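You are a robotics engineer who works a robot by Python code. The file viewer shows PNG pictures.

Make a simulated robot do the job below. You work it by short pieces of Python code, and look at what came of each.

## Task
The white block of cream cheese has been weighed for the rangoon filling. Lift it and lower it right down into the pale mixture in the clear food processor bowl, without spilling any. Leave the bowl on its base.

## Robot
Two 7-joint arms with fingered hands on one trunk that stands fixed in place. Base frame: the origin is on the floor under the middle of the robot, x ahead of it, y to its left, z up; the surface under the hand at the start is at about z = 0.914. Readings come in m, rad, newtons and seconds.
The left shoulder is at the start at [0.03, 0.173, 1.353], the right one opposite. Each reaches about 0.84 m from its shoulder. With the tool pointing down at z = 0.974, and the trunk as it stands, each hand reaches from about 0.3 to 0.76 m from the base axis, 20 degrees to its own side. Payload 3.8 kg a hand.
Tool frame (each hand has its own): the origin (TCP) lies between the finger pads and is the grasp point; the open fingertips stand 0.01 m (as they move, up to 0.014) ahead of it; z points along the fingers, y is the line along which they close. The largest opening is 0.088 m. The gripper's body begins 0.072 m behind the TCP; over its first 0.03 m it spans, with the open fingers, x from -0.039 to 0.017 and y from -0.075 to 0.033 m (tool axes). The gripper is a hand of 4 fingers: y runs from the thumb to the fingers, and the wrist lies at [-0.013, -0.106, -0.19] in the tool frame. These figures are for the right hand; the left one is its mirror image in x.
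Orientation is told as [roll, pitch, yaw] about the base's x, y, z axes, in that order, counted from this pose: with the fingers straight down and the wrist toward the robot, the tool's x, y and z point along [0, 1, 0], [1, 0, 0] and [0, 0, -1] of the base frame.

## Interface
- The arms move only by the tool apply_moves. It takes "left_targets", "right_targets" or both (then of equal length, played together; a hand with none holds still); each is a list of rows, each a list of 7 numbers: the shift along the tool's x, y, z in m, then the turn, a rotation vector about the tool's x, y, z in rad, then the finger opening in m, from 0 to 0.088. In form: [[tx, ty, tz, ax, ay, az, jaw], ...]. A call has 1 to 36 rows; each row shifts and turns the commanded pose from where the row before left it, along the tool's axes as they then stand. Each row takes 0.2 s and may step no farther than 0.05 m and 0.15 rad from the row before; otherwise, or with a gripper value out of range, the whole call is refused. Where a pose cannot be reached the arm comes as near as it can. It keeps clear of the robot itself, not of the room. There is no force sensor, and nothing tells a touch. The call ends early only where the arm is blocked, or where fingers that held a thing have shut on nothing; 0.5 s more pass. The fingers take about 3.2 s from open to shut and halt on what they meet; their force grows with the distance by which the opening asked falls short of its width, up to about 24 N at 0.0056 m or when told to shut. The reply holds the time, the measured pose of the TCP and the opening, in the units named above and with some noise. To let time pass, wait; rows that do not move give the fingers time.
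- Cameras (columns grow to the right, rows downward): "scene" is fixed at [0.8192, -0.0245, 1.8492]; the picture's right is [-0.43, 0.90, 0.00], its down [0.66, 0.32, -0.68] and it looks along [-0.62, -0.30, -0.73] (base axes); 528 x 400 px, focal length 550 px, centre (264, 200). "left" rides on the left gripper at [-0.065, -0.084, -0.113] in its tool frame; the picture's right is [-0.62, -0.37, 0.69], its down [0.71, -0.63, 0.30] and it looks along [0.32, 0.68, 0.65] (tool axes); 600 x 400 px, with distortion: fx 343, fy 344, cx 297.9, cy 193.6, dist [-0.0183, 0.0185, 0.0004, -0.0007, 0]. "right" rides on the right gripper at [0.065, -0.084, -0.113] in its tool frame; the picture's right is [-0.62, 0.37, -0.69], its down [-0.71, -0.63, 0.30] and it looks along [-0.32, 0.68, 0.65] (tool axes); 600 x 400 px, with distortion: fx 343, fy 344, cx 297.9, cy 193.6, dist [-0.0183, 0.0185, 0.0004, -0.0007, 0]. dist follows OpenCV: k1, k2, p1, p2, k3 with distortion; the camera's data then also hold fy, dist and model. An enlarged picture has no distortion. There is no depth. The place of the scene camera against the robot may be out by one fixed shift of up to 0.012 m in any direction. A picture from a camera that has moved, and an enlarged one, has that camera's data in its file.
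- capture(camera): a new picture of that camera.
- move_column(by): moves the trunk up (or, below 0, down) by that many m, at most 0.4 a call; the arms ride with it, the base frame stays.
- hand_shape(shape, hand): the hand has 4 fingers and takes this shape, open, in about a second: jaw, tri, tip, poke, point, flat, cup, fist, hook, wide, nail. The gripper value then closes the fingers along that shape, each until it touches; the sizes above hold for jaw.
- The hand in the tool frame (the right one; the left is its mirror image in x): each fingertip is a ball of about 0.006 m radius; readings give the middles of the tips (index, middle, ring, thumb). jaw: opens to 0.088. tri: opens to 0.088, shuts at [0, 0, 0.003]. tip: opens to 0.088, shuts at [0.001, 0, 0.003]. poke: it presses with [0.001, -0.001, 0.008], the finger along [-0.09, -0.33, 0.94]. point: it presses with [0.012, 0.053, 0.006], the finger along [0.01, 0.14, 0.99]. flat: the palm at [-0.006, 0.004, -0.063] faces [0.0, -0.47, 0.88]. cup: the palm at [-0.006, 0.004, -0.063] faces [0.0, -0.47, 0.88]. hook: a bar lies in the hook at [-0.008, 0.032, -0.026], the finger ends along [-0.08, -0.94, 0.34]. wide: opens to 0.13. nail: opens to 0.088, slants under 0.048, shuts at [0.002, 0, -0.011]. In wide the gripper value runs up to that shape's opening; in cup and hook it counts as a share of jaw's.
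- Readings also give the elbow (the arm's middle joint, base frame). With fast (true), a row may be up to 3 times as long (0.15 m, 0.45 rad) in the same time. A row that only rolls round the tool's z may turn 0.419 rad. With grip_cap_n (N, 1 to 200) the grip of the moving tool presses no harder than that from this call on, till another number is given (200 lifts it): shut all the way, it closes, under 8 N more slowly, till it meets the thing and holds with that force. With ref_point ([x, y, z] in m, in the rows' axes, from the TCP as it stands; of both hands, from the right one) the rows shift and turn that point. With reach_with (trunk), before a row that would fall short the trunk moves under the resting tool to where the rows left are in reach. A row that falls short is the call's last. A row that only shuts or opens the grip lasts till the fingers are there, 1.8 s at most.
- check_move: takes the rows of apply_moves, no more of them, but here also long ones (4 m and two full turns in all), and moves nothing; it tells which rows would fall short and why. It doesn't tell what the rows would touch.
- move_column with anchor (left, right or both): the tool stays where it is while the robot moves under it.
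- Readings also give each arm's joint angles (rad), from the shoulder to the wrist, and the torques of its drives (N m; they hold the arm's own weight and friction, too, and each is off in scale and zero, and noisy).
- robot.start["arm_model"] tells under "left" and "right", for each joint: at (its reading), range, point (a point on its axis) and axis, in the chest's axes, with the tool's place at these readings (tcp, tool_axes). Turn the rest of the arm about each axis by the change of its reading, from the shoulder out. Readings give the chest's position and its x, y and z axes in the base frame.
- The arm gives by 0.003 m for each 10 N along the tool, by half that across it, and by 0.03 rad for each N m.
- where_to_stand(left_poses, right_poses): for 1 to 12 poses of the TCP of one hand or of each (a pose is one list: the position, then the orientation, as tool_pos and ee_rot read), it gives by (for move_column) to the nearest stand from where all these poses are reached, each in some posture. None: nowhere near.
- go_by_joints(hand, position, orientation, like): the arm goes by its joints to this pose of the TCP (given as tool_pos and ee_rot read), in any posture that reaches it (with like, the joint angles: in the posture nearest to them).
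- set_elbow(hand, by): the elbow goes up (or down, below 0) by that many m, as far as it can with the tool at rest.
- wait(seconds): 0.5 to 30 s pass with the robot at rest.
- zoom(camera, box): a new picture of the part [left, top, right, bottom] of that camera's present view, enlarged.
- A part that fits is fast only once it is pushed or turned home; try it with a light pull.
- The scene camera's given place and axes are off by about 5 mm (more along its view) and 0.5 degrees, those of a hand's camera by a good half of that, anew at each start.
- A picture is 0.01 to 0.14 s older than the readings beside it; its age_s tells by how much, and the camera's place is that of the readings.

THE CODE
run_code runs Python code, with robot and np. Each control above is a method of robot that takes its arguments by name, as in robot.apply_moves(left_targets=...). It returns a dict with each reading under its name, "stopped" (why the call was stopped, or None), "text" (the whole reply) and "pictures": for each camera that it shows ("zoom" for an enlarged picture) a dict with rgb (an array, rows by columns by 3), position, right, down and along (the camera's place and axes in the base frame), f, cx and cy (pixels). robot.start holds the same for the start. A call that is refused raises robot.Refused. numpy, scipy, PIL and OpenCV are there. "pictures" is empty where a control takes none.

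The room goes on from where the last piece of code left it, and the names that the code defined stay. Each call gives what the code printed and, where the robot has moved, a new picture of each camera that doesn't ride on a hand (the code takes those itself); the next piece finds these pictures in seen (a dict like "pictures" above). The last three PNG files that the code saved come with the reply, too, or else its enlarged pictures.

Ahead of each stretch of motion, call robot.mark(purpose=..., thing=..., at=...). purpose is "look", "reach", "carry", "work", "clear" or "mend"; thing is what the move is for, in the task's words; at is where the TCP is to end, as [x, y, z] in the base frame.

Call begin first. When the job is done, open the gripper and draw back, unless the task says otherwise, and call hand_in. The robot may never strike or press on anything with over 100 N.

Request:
begin()

```text
The code runs in /workdir/runs/start0.
clock: 0.0
left_tool_pos: [0.4752, -0.0227, 1.4353]
left_ee_rot: [0.0, 0.0, 0.002]
left_grip_width: 0.0876
left_shape: jaw
left_fingertips: [[-0.0052, 0.0495, 0.002], [0.009, 0.0502, 0.0036], [0.0231, 0.0501, 0.0006], [0.0, -0.0496, 0.0007]]
left_joint angles: [-0.656, 0.36, 0.012, 1.656, -0.826, 0.932, 0.995]
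left_joint torques: [-3.21, -8.29, 1.82, -5.06, -0.32, -0.22, -0.03]
left_elbow: [0.1466, 0.1872, 1.6564]
right_tool_pos: [0.3682, -0.4662, 1.4638]
right_ee_rot: [0.001, -0.001, 0.0]
right_grip_width: 0.0877
right_shape: jaw
right_fingertips: [[0.0057, 0.0484, 0.0018], [-0.0093, 0.0499, 0.0023], [-0.0232, 0.0498, 0.0004], [0.0004, -0.0498, 0.0017]]
right_joint angles: [0.627, -0.101, -0.038, 1.576, 0.187, 0.967, -0.836]
right_joint torques: [-2.43, -6.63, 1.37, -4.1, 0.29, -0.4, 0.13]
right_elbow: [0.0335, -0.2861, 1.6535]
trunk travel left (down, up): [-0.36, 0.23]
chest position: [-0.0003, -0.0011, 1.3531]
chest axes: [[1.0, 0.0004, -0.0002], [-0.0004, 1.0, 0.0001], [0.0002, -0.0001, 1.0]]
at 0 s; pictures: scene
```

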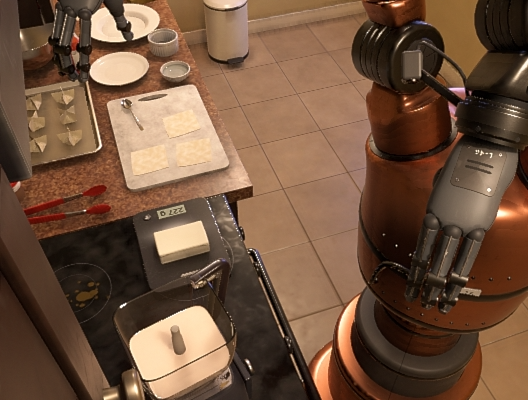

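```python
from PIL import Image
import json
print(robot.start.keys())
print(robot.start['arm_model'])
p=robot.start['pictures']['scene']
print({k:v for k,v in p.items() if k!='rgb'})
def sv(p,n): Image.fromarray(np.asarray(p['rgb']).astype('uint8')).save(n)
z1=robot.zoom(camera='scene',box=[90,180,290,400]); print(z1['text']); sv(z1['pictures']['zoom'],'z1.png')
l0=robot.capture(camera='left'); sv(l0['pictures']['left'],'l0.png')
r0=robot.capture(camera='right'); sv(r0['pictures']['right'],'r0.png')
print({k:v for k,v in l0['pictures']['left'].items() if k!='rgb'})
```

```text
dict_keys(['stopped', 'text', 'clock', 'left_tool_pos', 'left_ee_rot', 'left_grip_width', 'left_shape', 'left_fingertips', 'left_joint angles', 'left_joint torques', 'left_elbow', 'right_tool_pos', 'right_ee_rot', 'right_grip_width', 'right_shape', 'right_fingertips', 'right_joint angles', 'right_joint torques', 'right_elbow', 'trunk travel left (down, up)', 'chest position', 'chest axes', 'pictures', 'arm_model'])
{'left': {'at': [-0.65659, 0.36024, 0.01152, 1.65562, -0.82641, 0.93288, 0.99554], 'range': [[-2.25147, 2.25147], [-1.46608, 2.05949], [-2.56563, 2.56563], [0.03491, 2.56563], [-2.86234, 2.86234], [-2.00713, 2.00713], [-3.00197, 3.00197]], 'point': [[0.0298, 0.1194, -0.1483], [0.0297, 0.1736, 0.0002], [0.0567, 0.1851, 0.0924], [0.1458, 0.1883, 0.3028], [0.2253, 0.1263, 0.3159], [0.3685, -0.01, 0.2729], [0.4107, -0.01, 0.2171]], 'axis': [[-0.0002, 0.343, 0.9393], [0.6105, 0.744, -0.2716], [-0.2791, -0.1188, -0.9529], [0.619, 0.7364, -0.2731], [-0.7079, 0.6737, 0.2122], [0.6696, 0.5445, 0.5051], [-0.6022, -0.0001, 0.7984]], 'slides': [False, False, False, False, False, False, False], 'tcp': [0.4745, -0.0226, 0.0832], 'tool_axes': [[-0.0005, 1.0, -0.0003], [1.0, 0.0005, 0.0004], [0.0004, -0.0003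, -1.0]]}, 'right': {'at': [0.62727, -0.10071, -0.03822, 1.57551, 0.18727, 0.96726, -0.83549], 'range': [[-2.25147, 2.25147], [-1.46608, 2.05949], [-2.56563, 2.56563], [0.03491, 2.56563], [-2.86234, 2.86234], [-2.00713, 2.00713], [-3.00197, 3.00197]], 'point': [[0.0298, -0.1191, -0.1483], [0.0297, -0.1733, 0.0003], [0.0219, -0.2009, 0.0926], [0.0312, -0.2871, 0.304], [0.103, -0.3555, 0.3264], [0.2614, -0.479, 0.302], [0.3036, -0.479, 0.2461]], 'axis': [[0.0002, 0.3428, -0.9394], [0.5869, 0.7606, 0.2777], [-0.0816, -0.2856, 0.9549], [0.6173, 0.7377, 0.2734], [0.7829, -0.6104, -0.1207], [0.592, 0.6711, 0.4463], [0.602, 0.0, -0.7986]], 'slides': [False, False, False, False, False, False, False], 'tcp': [0.3674, -0.4664, 0.1122], 'tool_axes': [[-0.0003, 1.0, -0.0002], [1.0, 0.0003, 0.0002], [0.0002, -0.0002, -1.0]]}}
{'position': array([ 0.8192, -0.0245,  1.8492]), 'right': array([-0.4343,  0.9008,  0.    ]), 'down': array([ 0.6574,  0.3169, -0.6836]), 'along': array([-0.6158, -0.2969, -0.7298]), 'f': 549.5, 'cx': 264.0, 'cy': 200.0, 'age_s': 0.103}
1.82 times; it has an f, cx and cy of its own
{'position': array([ 0.3917, -0.0881,  1.5486]), 'right': array([-0.3662, -0.6199, -0.694 ]), 'down': array([-0.63  ,  0.7141, -0.3053]), 'along': array([ 0.6849,  0.3254, -0.652 ]), 'f': 343.0, 'cx': 297.9, 'cy': 193.6, 'fy': 344.0, 'dist': array([-0.0183,  0.0185,  0.0004, -0.0007,  0.    ]), 'model': 'radial', 'age_s': 0.13}
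at 0 s; pictures: z1.png, l0.png, r0.png
```

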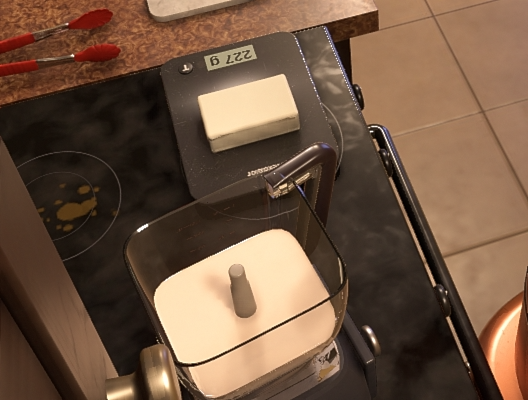

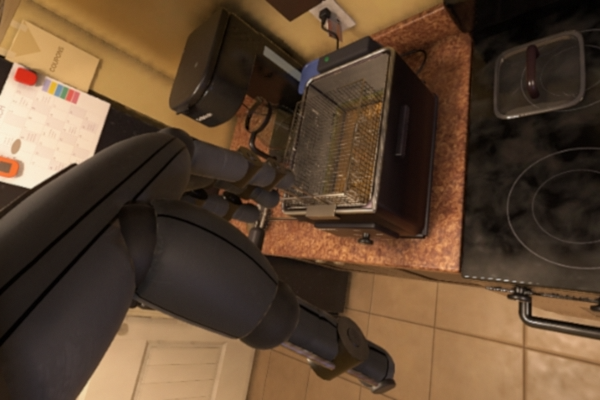

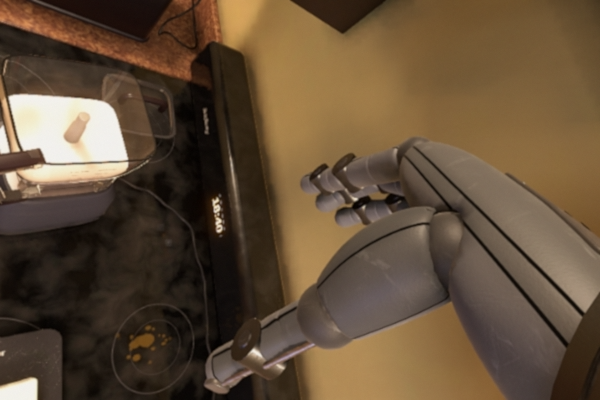

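```python
def cam(p): return {k:v for k,v in p.items() if k!='rgb'}
def zoom(c,box,n,scale=1):
    z=robot.zoom(camera=c,box=box); p=z['pictures']['zoom']
    im=Image.fromarray(np.asarray(p['rgb']).astype('uint8'))
    if scale!=1: im=im.resize((im.width*scale,im.height*scale),Image.LANCZOS)
    im.save(n); print(n,p['rgb'].shape,cam(p)); return p
zb=zoom('scene',[137,207,225,274],'zb.png',2)
zw=zoom('scene',[95,260,280,400],'zw.png',2)
rw=zoom('right',[0,40,240,240],'rw.png',2)
print(cam(r0['pictures']['right']))
```

```text
zb.png (400, 528, 3) {'position': array([ 0.8192, -0.0245,  1.8492]), 'right': array([-0.4343,  0.9008,  0.    ]), 'down': array([ 0.6574,  0.3169, -0.6836]), 'along': array([-0.6158, -0.2969, -0.7298]), 'f': 3280.6, 'cx': 759.5, 'cy': -41.8, 'age_s': 0.103}
zw.png (400, 528, 3) {'position': array([ 0.8192, -0.0245,  1.8492]), 'right': array([-0.4343,  0.9008,  0.    ]), 'down': array([ 0.6574,  0.3169, -0.6836]), 'along': array([-0.6158, -0.2969, -0.7298]), 'f': 1568.3, 'cx': 482.3, 'cy': -170.8, 'age_s': 0.103}
rw.png (396, 600, 3) {'position': array([ 0.2833, -0.401 ,  1.577 ]), 'right': array([ 0.3684, -0.6201,  0.6927]), 'down': array([-0.6301, -0.7144, -0.3044]), 'along': array([ 0.6836, -0.3243, -0.6538]), 'f': 678.0, 'cx': 624.1, 'cy': 304.0, 'age_s': 0.132}
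{'position': array([ 0.2833, -0.401 ,  1.577 ]), 'right': array([ 0.3684, -0.6201,  0.6927]), 'down': array([-0.6301, -0.7144, -0.3044]), 'along': array([ 0.6836, -0.3243, -0.6538]), 'f': 343.0, 'cx': 297.9, 'cy': 193.6, 'fy': 344.0, 'dist': array([-0.0183,  0.0185,  0.0004, -0.0007,  0.    ]), 'model': 'radial', 'age_s': 0.132}
at 0 s; pictures: zb.png, zw.png, rw.png
```

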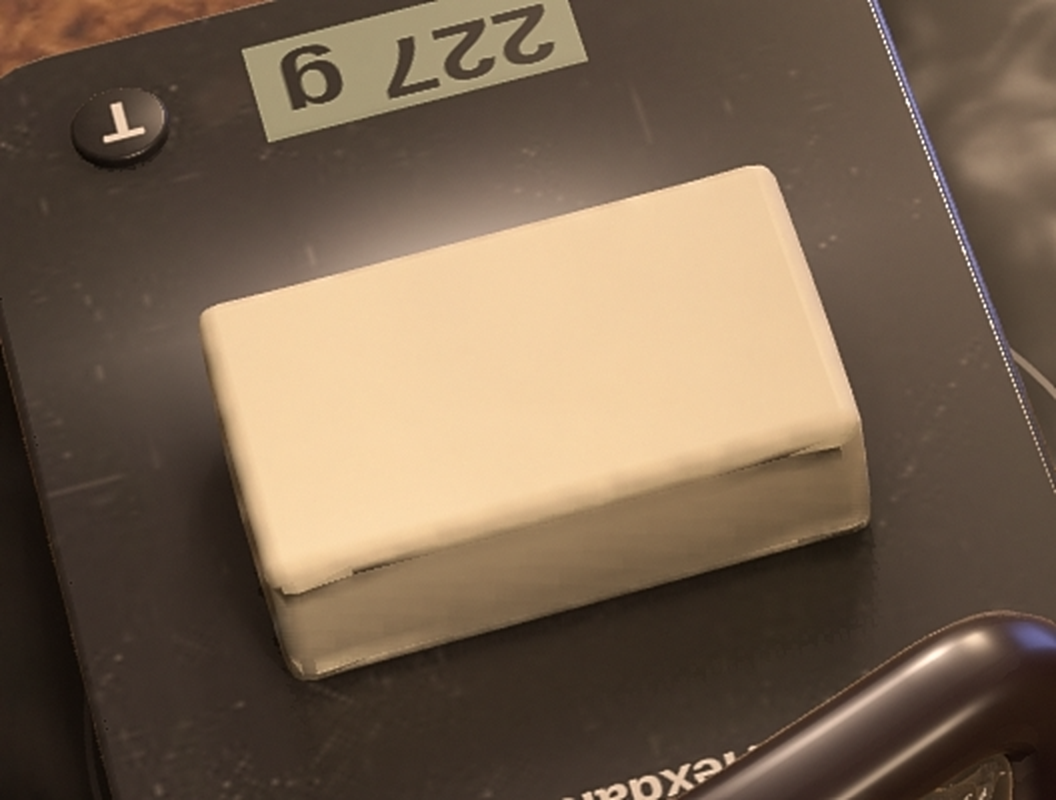

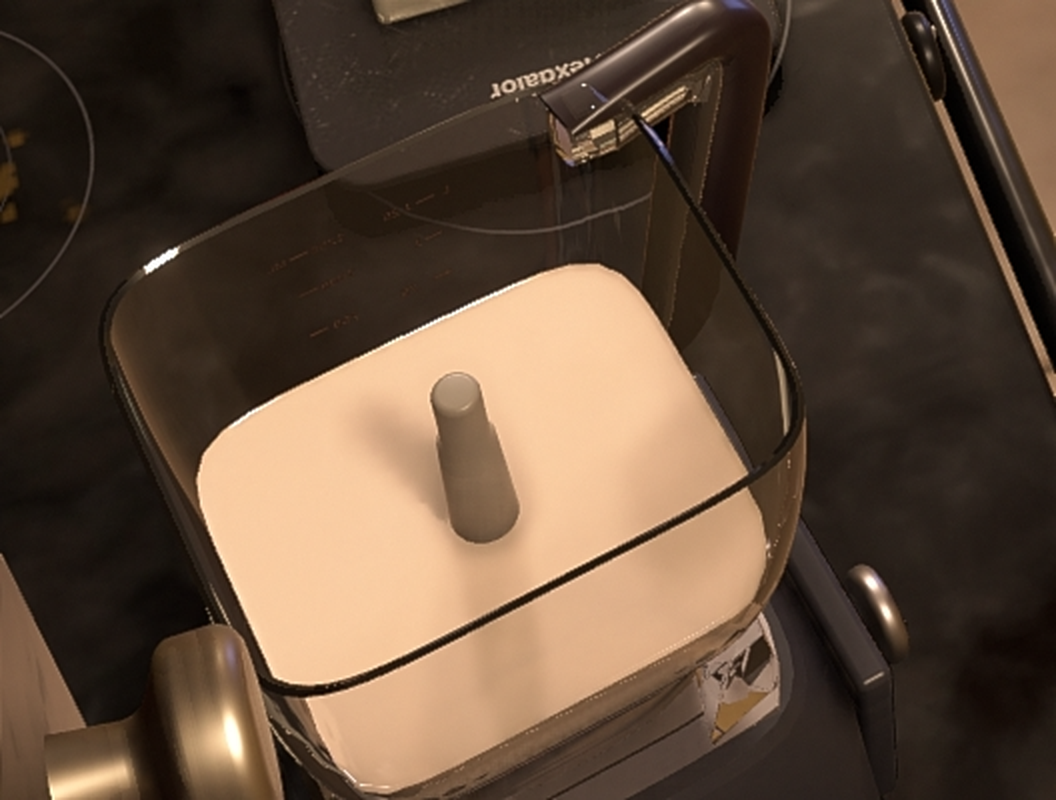

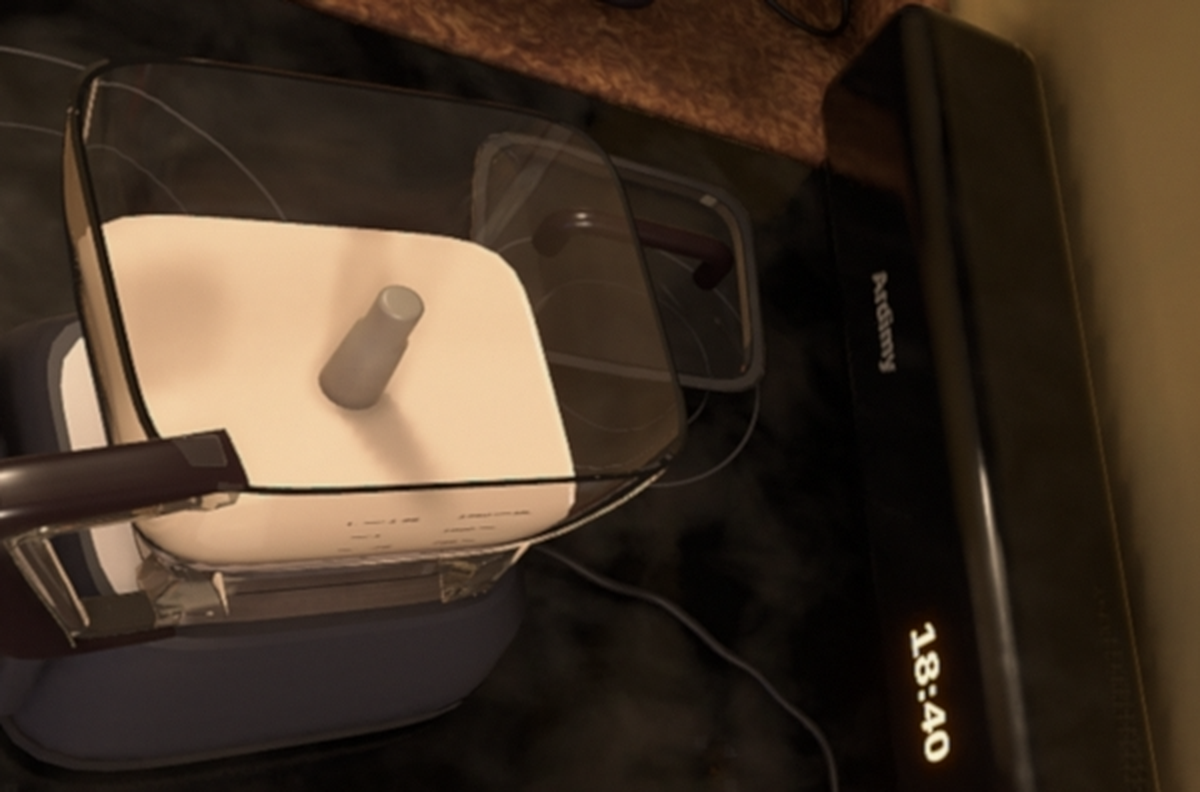

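```python
import cv2
np.set_printoptions(precision=4,suppress=True,linewidth=160)
def ray(p,u,v,s=1):
    if s!=1: u=(u+.5)/s-.5; v=(v+.5)/s-.5
    fx=p['f']; fy=p.get('fy',fx)
    if 'dist' in p and p['dist'] is not None:
        K=np.array([[fx,0,p['cx']],[0,fy,p['cy']],[0,0,1.]])
        x,y=cv2.undistortPoints(np.array([[[u,v]]],float),K,np.array(p['dist'],float))[0,0]
    else: x,y=(u-p['cx'])/fx,(v-p['cy'])/fy
    d=np.array(p['along'])+x*np.array(p['right'])+y*np.array(p['down'])
    return np.array(p['position'],float),d/np.linalg.norm(d)
def onz(p,u,v,z,s=1):
    o,d=ray(p,u,v,s); return o+d*(z-o[2])/d[2]
def tri(*rs):
    A=np.zeros((3,3));b=np.zeros(3)
    for o,d in rs:
        M=np.eye(3)-np.outer(d,d);A+=M;b+=M@o
    x=np.linalg.solve(A,b)
    return x,[round(float(np.linalg.norm(np.cross(x-o,d))),4) for o,d in rs]
def proj(p,X,s=1):
    X=np.atleast_2d(X)-np.array(p['position'])
    zc=X@np.array(p['along']);x=X@np.array(p['right'])/zc;y=X@np.array(p['down'])/zc
    if 'dist' in p and p['dist'] is not None:
        k1,k2,p1,p2,k3=p['dist'];r2=x*x+y*y;c=1+k1*r2+k2*r2**2+k3*r2**3
        x,y=x*c+2*p1*x*y+p2*(r2+2*x*x),y*c+p1*(r2+2*y*y)+2*p2*x*y
    uv=np.stack([p['f']*x+p['cx'],p.get('fy',p['f'])*y+p['cy']],1)
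    return (uv+.5)*s-.5
print('spindle top',tri(ray(zw,456,392,2),ray(rw,401,303,2)))
print('spindle base',tri(ray(zw,484,512,2),ray(rw,350,380,2)))
print('handle tip',tri(ray(zw,541,95,2),ray(rw,248,487,2)),tri(ray(zw,574,133,2),ray(rw,226,430,2)))
rb=zoom('right',[0,300,150,400],'rb.png',2)
sw=zoom('scene',[0,0,528,400],'sw.png',2)
```

```text
spindle top (array([ 0.5207, -0.309 ,  1.1685]), [0.0024, 0.0024])
spindle base (array([ 0.5216, -0.308 ,  1.1106]), [0.0024, 0.0024])
handle tip (array([ 0.4441, -0.3301,  1.1822]), [0.003, 0.003]) (array([ 0.4511, -0.3161,  1.1829]), [0.0031, 0.0031])
rb.png (396, 600, 3) {'position': array([ 0.2833, -0.401 ,  1.577 ]), 'right': array([ 0.3684, -0.6201,  0.6927]), 'down': array([-0.6301, -0.7144, -0.3044]), 'along': array([ 0.6836, -0.3243, -0.6538]), 'f': 1352.6, 'cx': 1179.5, 'cy': -418.3, 'age_s': 0.132}
sw.png (400, 528, 3) {'position': array([ 0.8192, -0.0245,  1.8492]), 'right': array([-0.4343,  0.9008,  0.    ]), 'down': array([ 0.6574,  0.3169, -0.6836]), 'along': array([-0.6158, -0.2969, -0.7298]), 'f': 549.5, 'cx': 264.0, 'cy': 200.0, 'age_s': 0.103}
at 0 s; pictures: rb.png, sw.png
```

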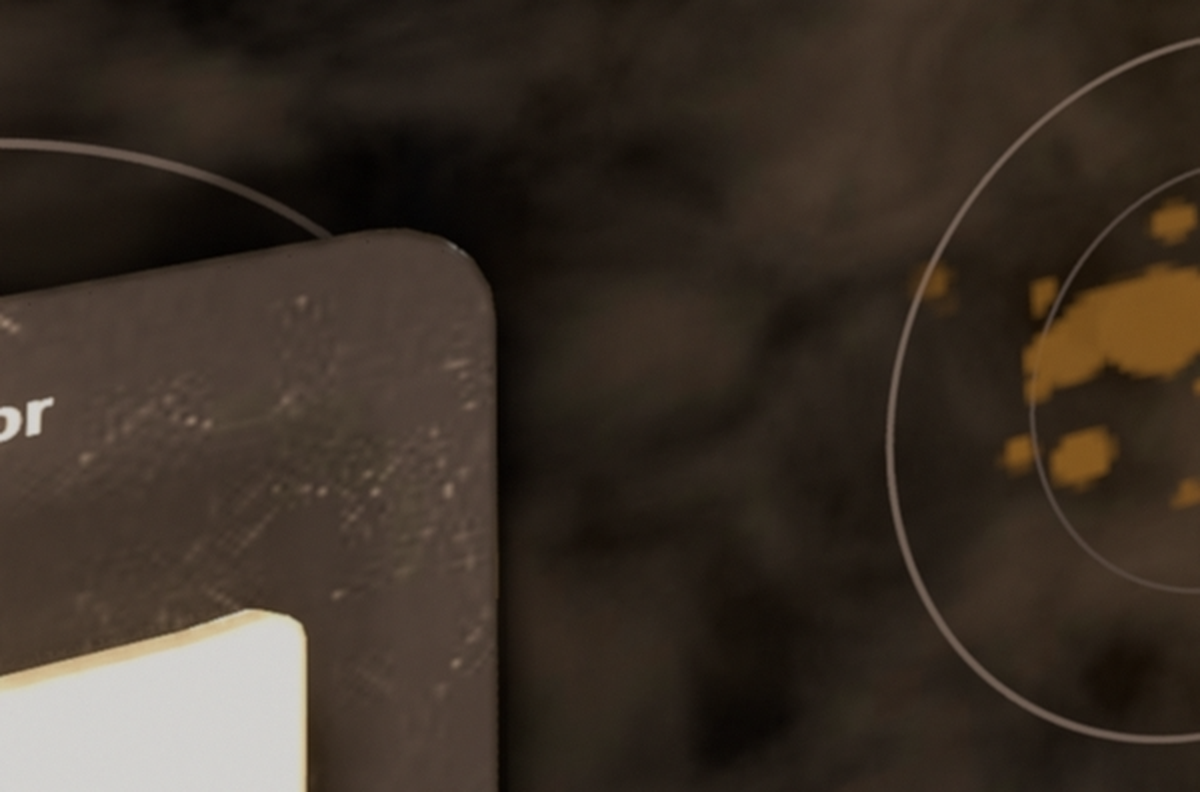

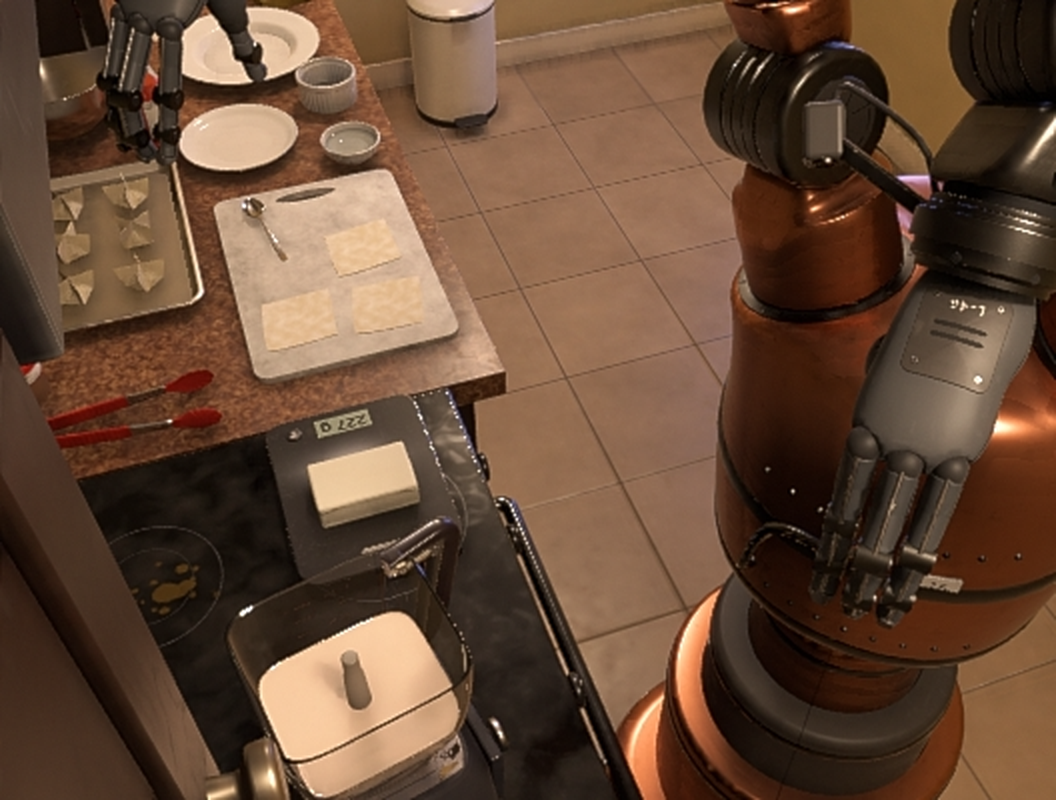

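```python
print('block corner',tri(ray(zb,277,590,2),ray(rb,300,620,2)))
print('r logo',tri(ray(zw,493,92,2),ray(rb,51,402,2)))
zs=zoom('scene',[50,260,138,327],'zs.png',2)
for z in (0.965,0.97,0.975):
    c=[onz(zb,*uv,z,2) for uv in [(197,308),(769,160),(862,428),(277,592)]]
    print(z,np.array(c),[np.linalg.norm(c[i]-c[(i+1)%4]).round(4) for i in range(4)],np.mean(c,0),[np.degrees(np.arctan2(*(c[(i+1)%4]-c[i])[1::-1])).round(1) for i in range(4)])
for z in (0.93,0.935,0.94):
    print(z,onz(zb,300,684,z,2),onz(zb,872,527,z,2))
def ortho(p,z,cx,cy,half=0.13,res=0.0004):
    n=int(2*half/res)
    g=(np.arange(n)-n/2)*res
    Y,X=np.meshgrid(cy-g,cx-g)  # up = +x, left=+y
    uv=proj(p,np.stack([X.ravel(),Y.ravel(),np.full(X.size,z)],1)).reshape(n,n,2).astype('float32')
    return cv2.remap(np.asarray(p['rgb']).astype('uint8'),uv[...,0],uv[...,1],cv2.INTER_LINEAR)
a=np.vstack([np.hstack([ortho(zw,z,.521,-.309),ortho(rw,z,.521,-.309)]) for z in (1.18,1.11)])
Image.fromarray(a).save('o.png')
```

```text
block corner (array([ 0.3102, -0.5041,  0.9733]), [0.0035, 0.0035])
r logo (array([ 0.318 , -0.4533,  0.9474]), [0.0038, 0.0038])
zs.png (400, 528, 3) {'position': array([ 0.8192, -0.0245,  1.8492]), 'right': array([-0.4343,  0.9008,  0.    ]), 'down': array([ 0.6574,  0.3169, -0.6836]), 'along': array([-0.6158, -0.2969, -0.7298]), 'f': 3280.6, 'cx': 1278.9, 'cy': -358.2, 'age_s': 0.103}
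0.965 [[ 0.258  -0.5519  0.965 ]
 [ 0.1848 -0.479   0.965 ]
 [ 0.2308 -0.4338  0.965 ]
 [ 0.3043 -0.5051  0.965 ]] [np.float64(0.1032), np.float64(0.0645), np.float64(0.1024), np.float64(0.0659)] [ 0.2445 -0.4924  0.965 ] [np.float64(135.1), np.float64(44.5), np.float64(-44.1), np.float64(-134.7)]
0.97 [[ 0.2612 -0.5489  0.97  ]
 [ 0.1884 -0.4765  0.97  ]
 [ 0.2341 -0.4315  0.97  ]
 [ 0.3072 -0.5023  0.97  ]] [np.float64(0.1026), np.float64(0.0641), np.float64(0.1018), np.float64(0.0655)] [ 0.2477 -0.4898  0.97  ] [np.float64(135.1), np.float64(44.5), np.float64(-44.1), np.float64(-134.7)]
0.975 [[ 0.2643 -0.5459  0.975 ]
 [ 0.192  -0.4739  0.975 ]
 [ 0.2375 -0.4292  0.975 ]
 [ 0.3102 -0.4996  0.975 ]] [np.float64(0.1021), np.float64(0.0638), np.float64(0.1012), np.float64(0.0651)] [ 0.251  -0.4872  0.975 ] [np.float64(135.1), np.float64(44.5), np.float64(-44.1), np.float64(-134.7)]
0.93 [ 0.299  -0.5095  0.93  ] [ 0.2262 -0.4373  0.93  ]
0.935 [ 0.3019 -0.5069  0.935 ] [ 0.2294 -0.4351  0.935 ]
0.94 [ 0.3047 -0.5043  0.94  ] [ 0.2327 -0.4329  0.94  ]
at 0 s; pictures: zs.png, o.png
```

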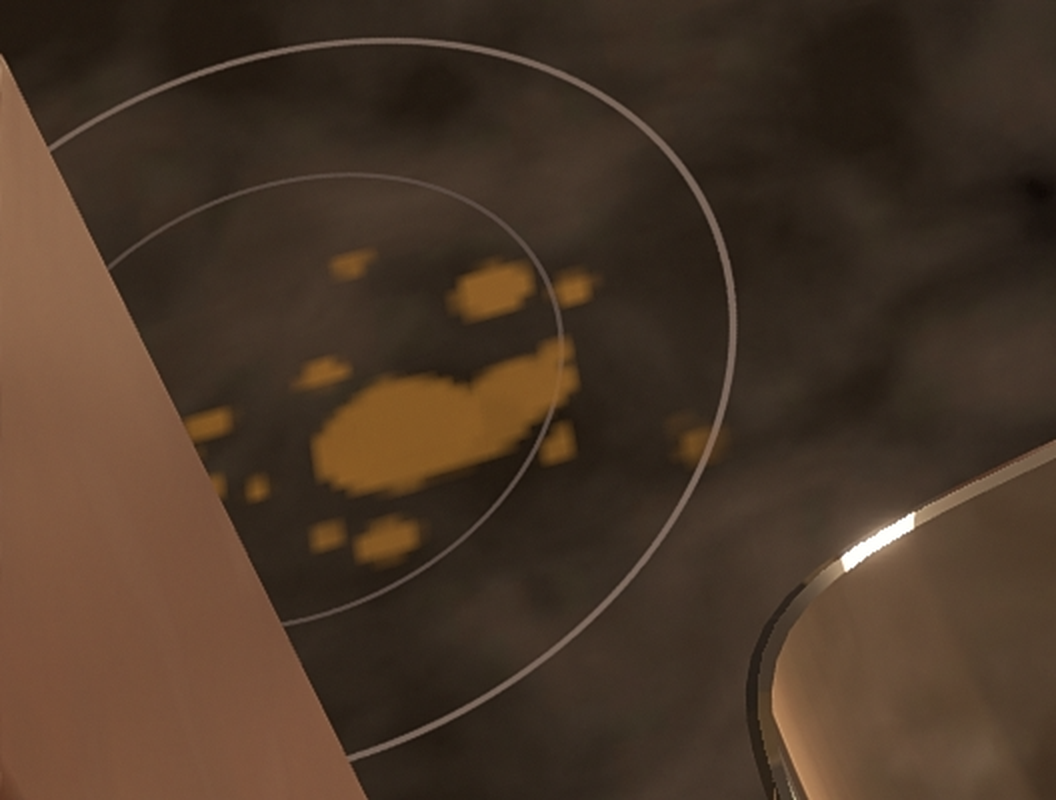

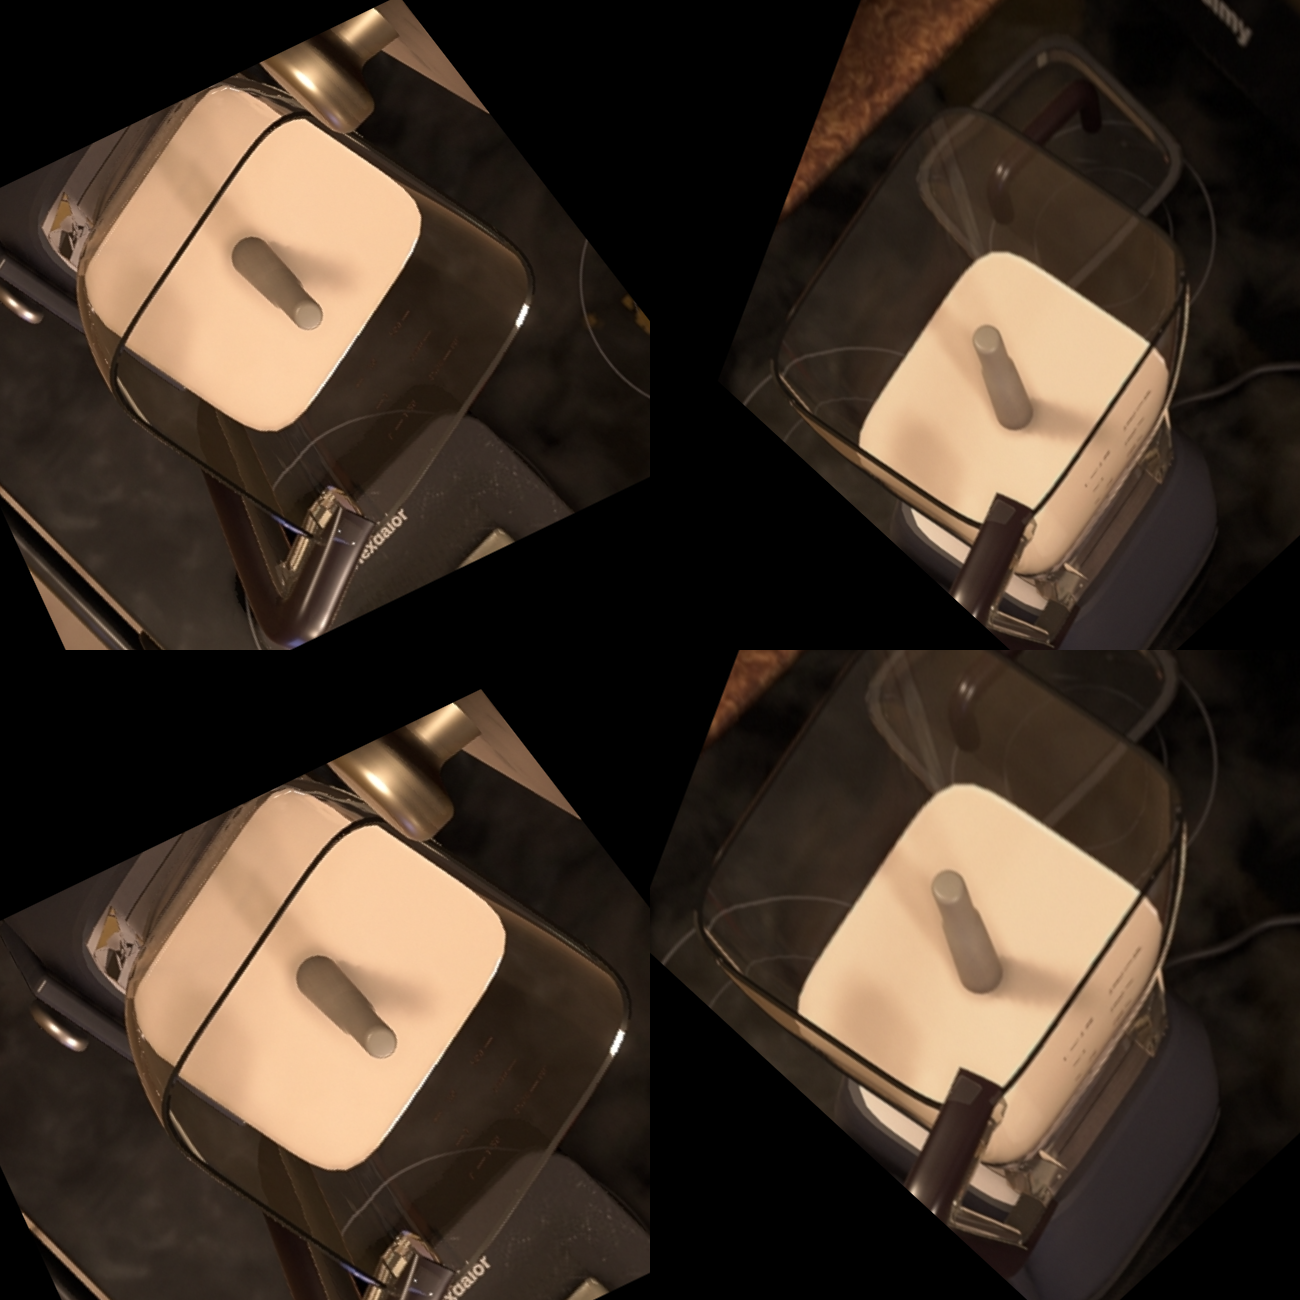

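```python
print('stain',tri(ray(zs,493,290,2),ray(rb,1083,457,2)),tri(ray(zs,558,443,2),ray(rb,1043,297,2)),tri(ray(zs,388,540,2),ray(rb,1172,221,2)))
rw2=zoom('right',[0,130,135,220],'rw2.png',2)
zw2=zoom('scene',[150,325,250,400],'zw2.png',2)
zh=zoom('scene',[35,0,150,87],'zh.png',2)
```

```text
stain (array([ 0.4024, -0.6138,  0.9284]), [0.0023, 0.0023]) (array([ 0.4218, -0.5857,  0.9274]), [0.0023, 0.0023]) (array([ 0.4487, -0.599 ,  0.9271]), [0.002, 0.002])
rw2.png (396, 600, 3) {'position': array([ 0.2833, -0.401 ,  1.577 ]), 'right': array([ 0.3684, -0.6201,  0.6927]), 'down': array([-0.6301, -0.7144, -0.3044]), 'along': array([ 0.6836, -0.3243, -0.6538]), 'f': 1506.4, 'cx': 1313.4, 'cy': 279.9, 'age_s': 0.132}
zw2.png (400, 528, 3) {'position': array([ 0.8192, -0.0245,  1.8492]), 'right': array([-0.4343,  0.9008,  0.    ]), 'down': array([ 0.6574,  0.3169, -0.6836]), 'along': array([-0.6158, -0.2969, -0.7298]), 'f': 2901.3, 'cx': 601.9, 'cy': -656.0, 'age_s': 0.103}
zh.png (400, 528, 3) {'position': array([ 0.8192, -0.0245,  1.8492]), 'right': array([-0.4343,  0.9008,  0.    ]), 'down': array([ 0.6574,  0.3169, -0.6836]), 'along': array([-0.6158, -0.2969, -0.7298]), 'f': 2522.9, 'cx': 1051.4, 'cy': 918.3, 'age_s': 0.103}
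at 0 s; pictures: rw2.png, zw2.png, zh.png
```

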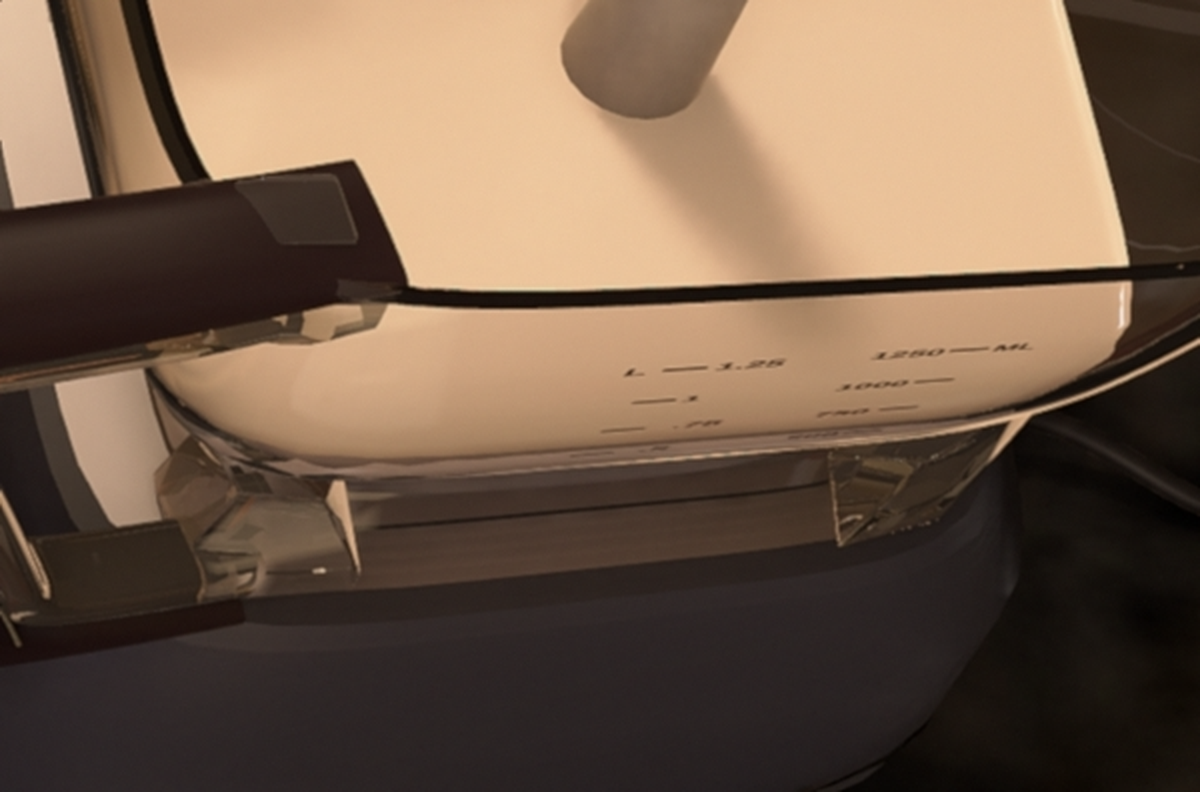

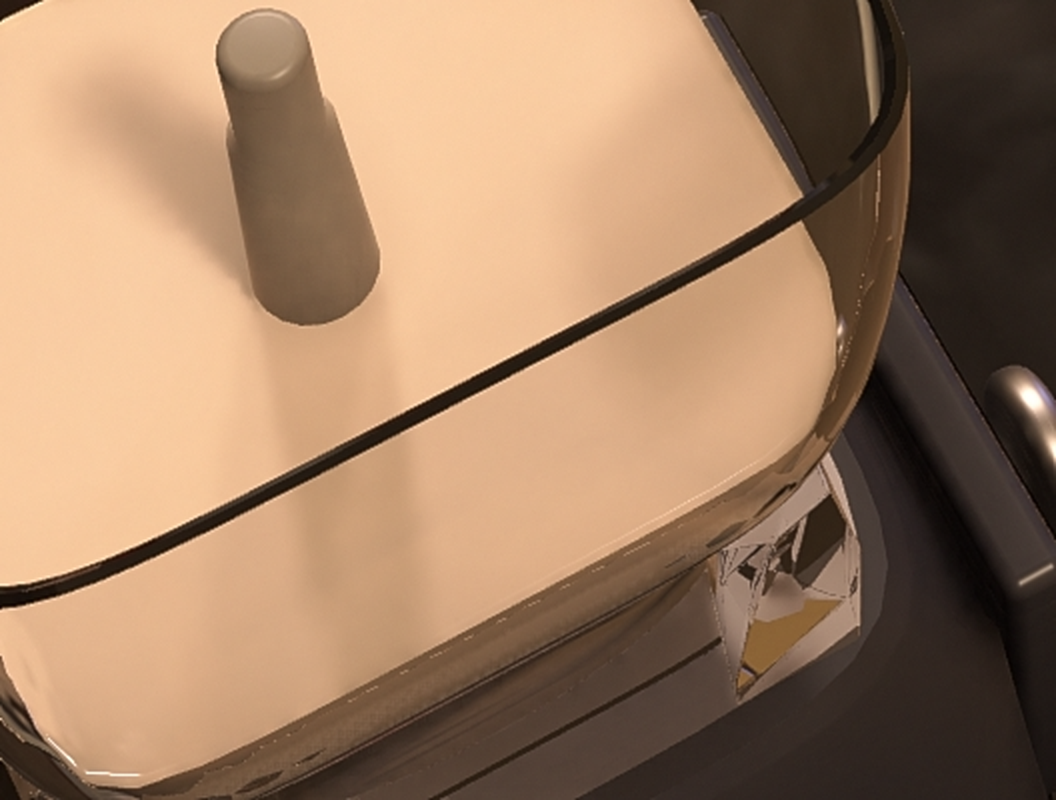

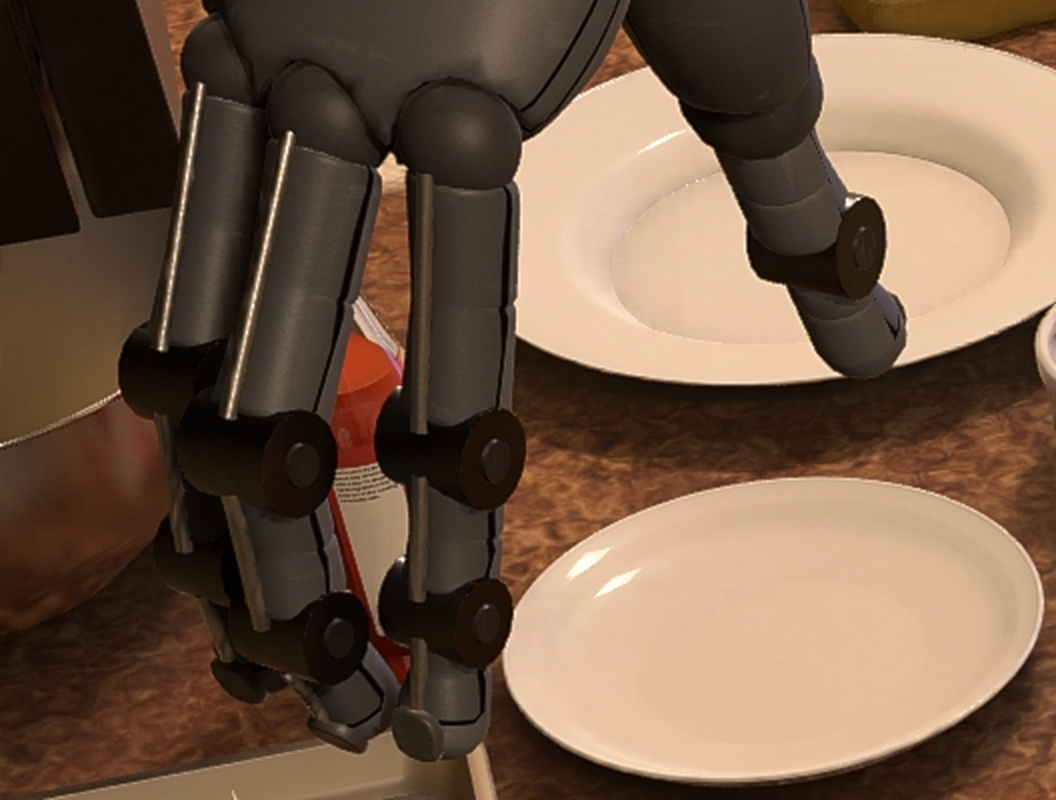

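```python
from scipy.spatial.transform import Rotation as Rot
from PIL import ImageDraw
R0=np.array([[0,1,0],[1,0,0],[0,0,-1.]]).T
def Rof(rpy): return Rot.from_euler('xyz',rpy).as_matrix()@R0
def rpyof(R): return Rot.from_matrix(R@R0.T).as_euler('xyz')
def tips(st,h): return np.array(st[h+'_tool_pos'])+np.array(st[h+'_fingertips'])@Rof(st[h+'_ee_rot']).T
def overlay(p,n,balls=(),lines=(),s=2,r=0.006):
    im=Image.fromarray(np.asarray(p['rgb']).astype('uint8')); im=im.resize((im.width*s,im.height*s),Image.LANCZOS); d=ImageDraw.Draw(im)
    for X in balls:
        u,v=proj(p,X,s)[0]; rr=r*p['f']*s/((X-p['position'])@p['along'])
        d.ellipse([u-rr,v-rr,u+rr,v+rr],outline=(0,255,0)); d.ellipse([u-1,v-1,u+1,v+1],fill=(0,255,0))
    for L in lines:
        d.line([tuple(q) for q in proj(p,np.array(L),s)],fill=(0,255,255))
    im.save(n)
st=robot.start
zl=robot.zoom(camera='scene',box=[385,245,500,332])['pictures']['zoom']
rt=robot.zoom(camera='right',box=[130,140,500,400])['pictures']['zoom']
overlay(zh,'a.png',tips(st,'right')); overlay(zl,'b.png',tips(st,'left')); overlay(rt,'c.png',tips(st,'right'))
print(proj(zh,tips(st,'right'),2),proj(zl,tips(st,'left'),2),proj(rt,tips(st,'right'),2))
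```

```text
[[437.196  780.5213]
 [339.3366 760.7704]
 [252.3297 721.7018]
 [845.0919 408.4137]] [[ 186.8909  519.122 ]
 [ 326.9629  588.9392]
 [ 481.1753  626.9062]
 [ 487.9269 -178.4889]] [[582.9664 127.169 ]
 [633.4639 182.3455]
 [684.9493 232.4413]
 [316.9313 677.3402]]
at 0 s; pictures: a.png, b.png, c.png
```

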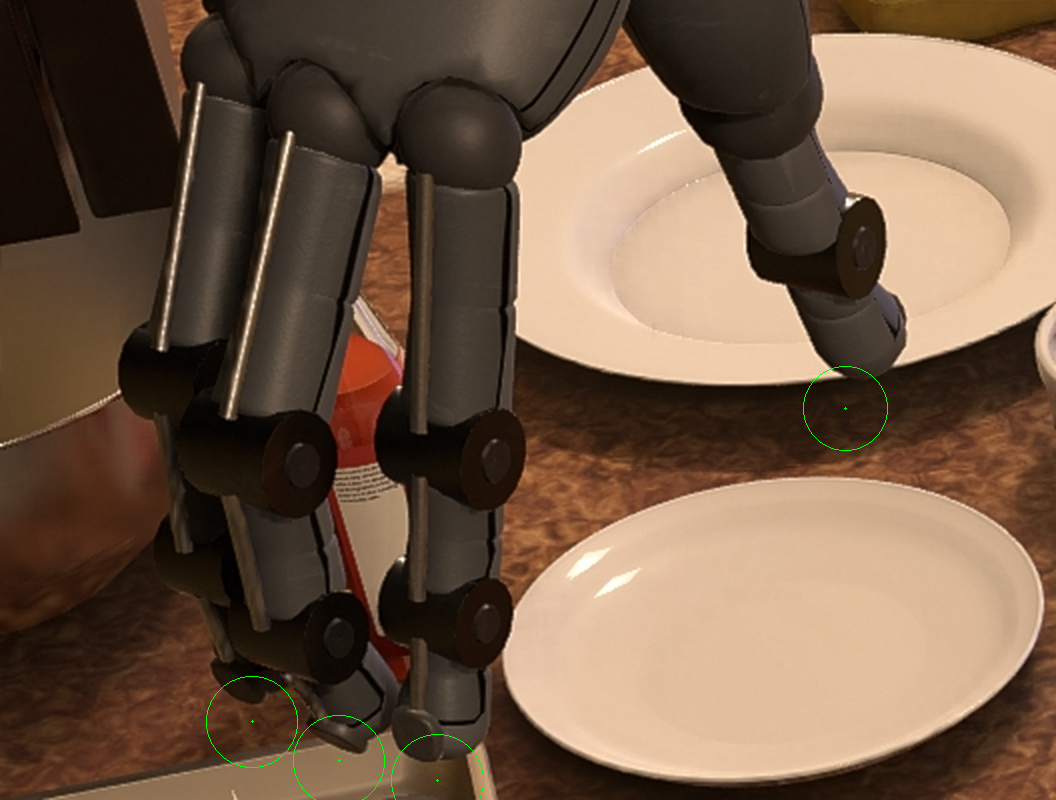

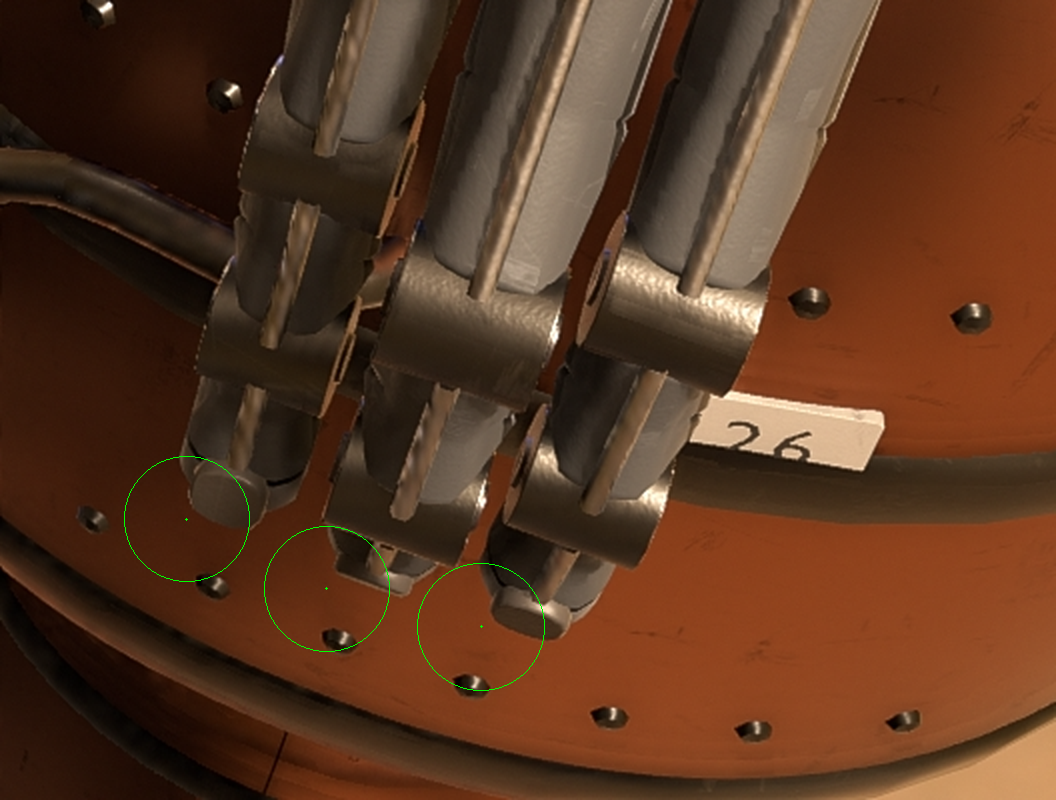

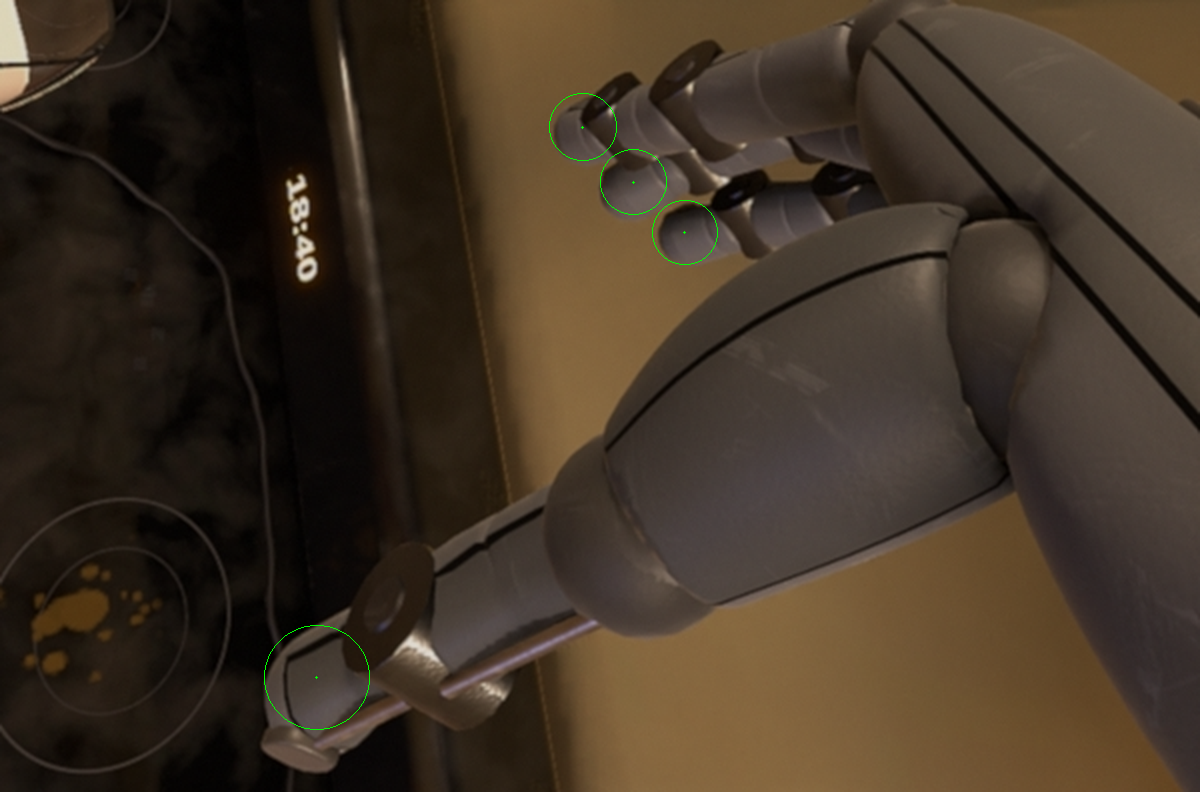

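```python
from scipy.optimize import least_squares
def corr(p,c):
    # c: 3 translation + 3 rotation, in camera axes
    Rc=np.stack([p['right'],p['down'],p['along']],1); q=dict(p)
    q['position']=np.array(p['position'])+Rc@c[:3]
    Rn=Rc@Rot.from_rotvec(c[3:]).as_matrix()
    q['right'],q['down'],q['along']=Rn.T
    return q
tr,tl=tips(st,'right'),tips(st,'left')
known=[('s',zh,tr[0],(443,712)),('s',zh,tr[1],(347,693)),('s',zh,tr[3],(858,333)),('s',zl,tl[0],(243,447)),('s',zl,tl[1],(388,520)),('s',zl,tl[2],(547,562)),
       ('r',rt,tr[0],(585,131)),('r',rt,tr[1],(633,186)),('r',rt,tr[2],(689,235)),('r',rt,tr[3],(320,682))]
pts={'sp_top':[('s',zw,(456,392)),('r',rw,(401,303))],'sp_base':[('s',zw,(484,512)),('r',rw,(350,380))],
'h1':[('s',zw,(541,95)),('r',rw,(248,487))],'h2':[('s',zw,(574,133)),('r',rw,(226,430))],
'bc':[('s',zb,(277,590)),('r',rb,(303,618))],'logo':[('s',zw,(493,95)),('r',rb,(51,402))],
'st1':[('s',zs,(493,290)),('r',rb,(1083,457))],'st2':[('s',zs,(558,443)),('r',rb,(1043,297))],'st3':[('s',zs,(388,540)),('r',rb,(1172,221))]}
def bundle(pts,known):
    names=list(pts)
    x0=np.concatenate([np.zeros(12)]+[tri(*[ray(p,*uv,2) for _,p,uv in pts[n]])[0] for n in names])
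    def res(x):
        C={'s':x[:6],'r':x[6:12]}; out=[x[:6]/[.008,.008,.01,.008,.008,.008],x[6:12]/[.002,.002,.003,.005,.005,.005]]
        for c,p,X,uv in known:
            o,d=ray(corr(p,C[c]),*uv,2); out.append(np.cross(X-o,d)/.0012)
        for i,n in enumerate(names):
            X=x[12+3*i:15+3*i]
            for c,p,uv in pts[n]:
                o,d=ray(corr(p,C[c]),*uv,2); out.append(np.cross(X-o,d)/.0008)
        return np.concatenate(out)
    s=least_squares(res,x0); cov=np.linalg.inv(s.jac.T@s.jac); sd=np.sqrt(np.diag(cov))
    print('cost',s.cost,'cs',s.x[:6],'cr',s.x[6:12])
    P={n:s.x[12+3*i:15+3*i] for i,n in enumerate(names)}
    for i,n in enumerate(names): print(n,P[n],sd[12+3*i:15+3*i])
    return s.x[:6],s.x[6:12],P
cs,cr,P=bundle(pts,known)
```

```text
cost 2.323822369871014 cs [-0.0006  0.0057  0.0079 -0.004  -0.0052  0.0029] cr [-0.0002 -0.0008 -0.0008 -0.001  -0.0008  0.002 ]
sp_top [ 0.5254 -0.3086  1.1632] [0.0015 0.0014 0.0023]
sp_base [ 0.5263 -0.3078  1.1049] [0.0017 0.0015 0.0028]
h1 [ 0.4486 -0.3298  1.1752] [0.0015 0.0014 0.0022]
h2 [ 0.4556 -0.3157  1.1764] [0.0015 0.0014 0.0022]
bc [ 0.3123 -0.5078  0.959 ] [0.0023 0.0028 0.0054]
logo [ 0.3204 -0.456   0.9322] [0.0023 0.0027 0.0056]
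st1 [ 0.4054 -0.6192  0.9136] [0.0023 0.0036 0.0058]
st2 [ 0.4252 -0.5903  0.9136] [0.0023 0.0034 0.0056]
st3 [ 0.4524 -0.6036  0.9138] [0.0023 0.0035 0.0055]
at 0 s; pictures: none, as the robot has not moved
```

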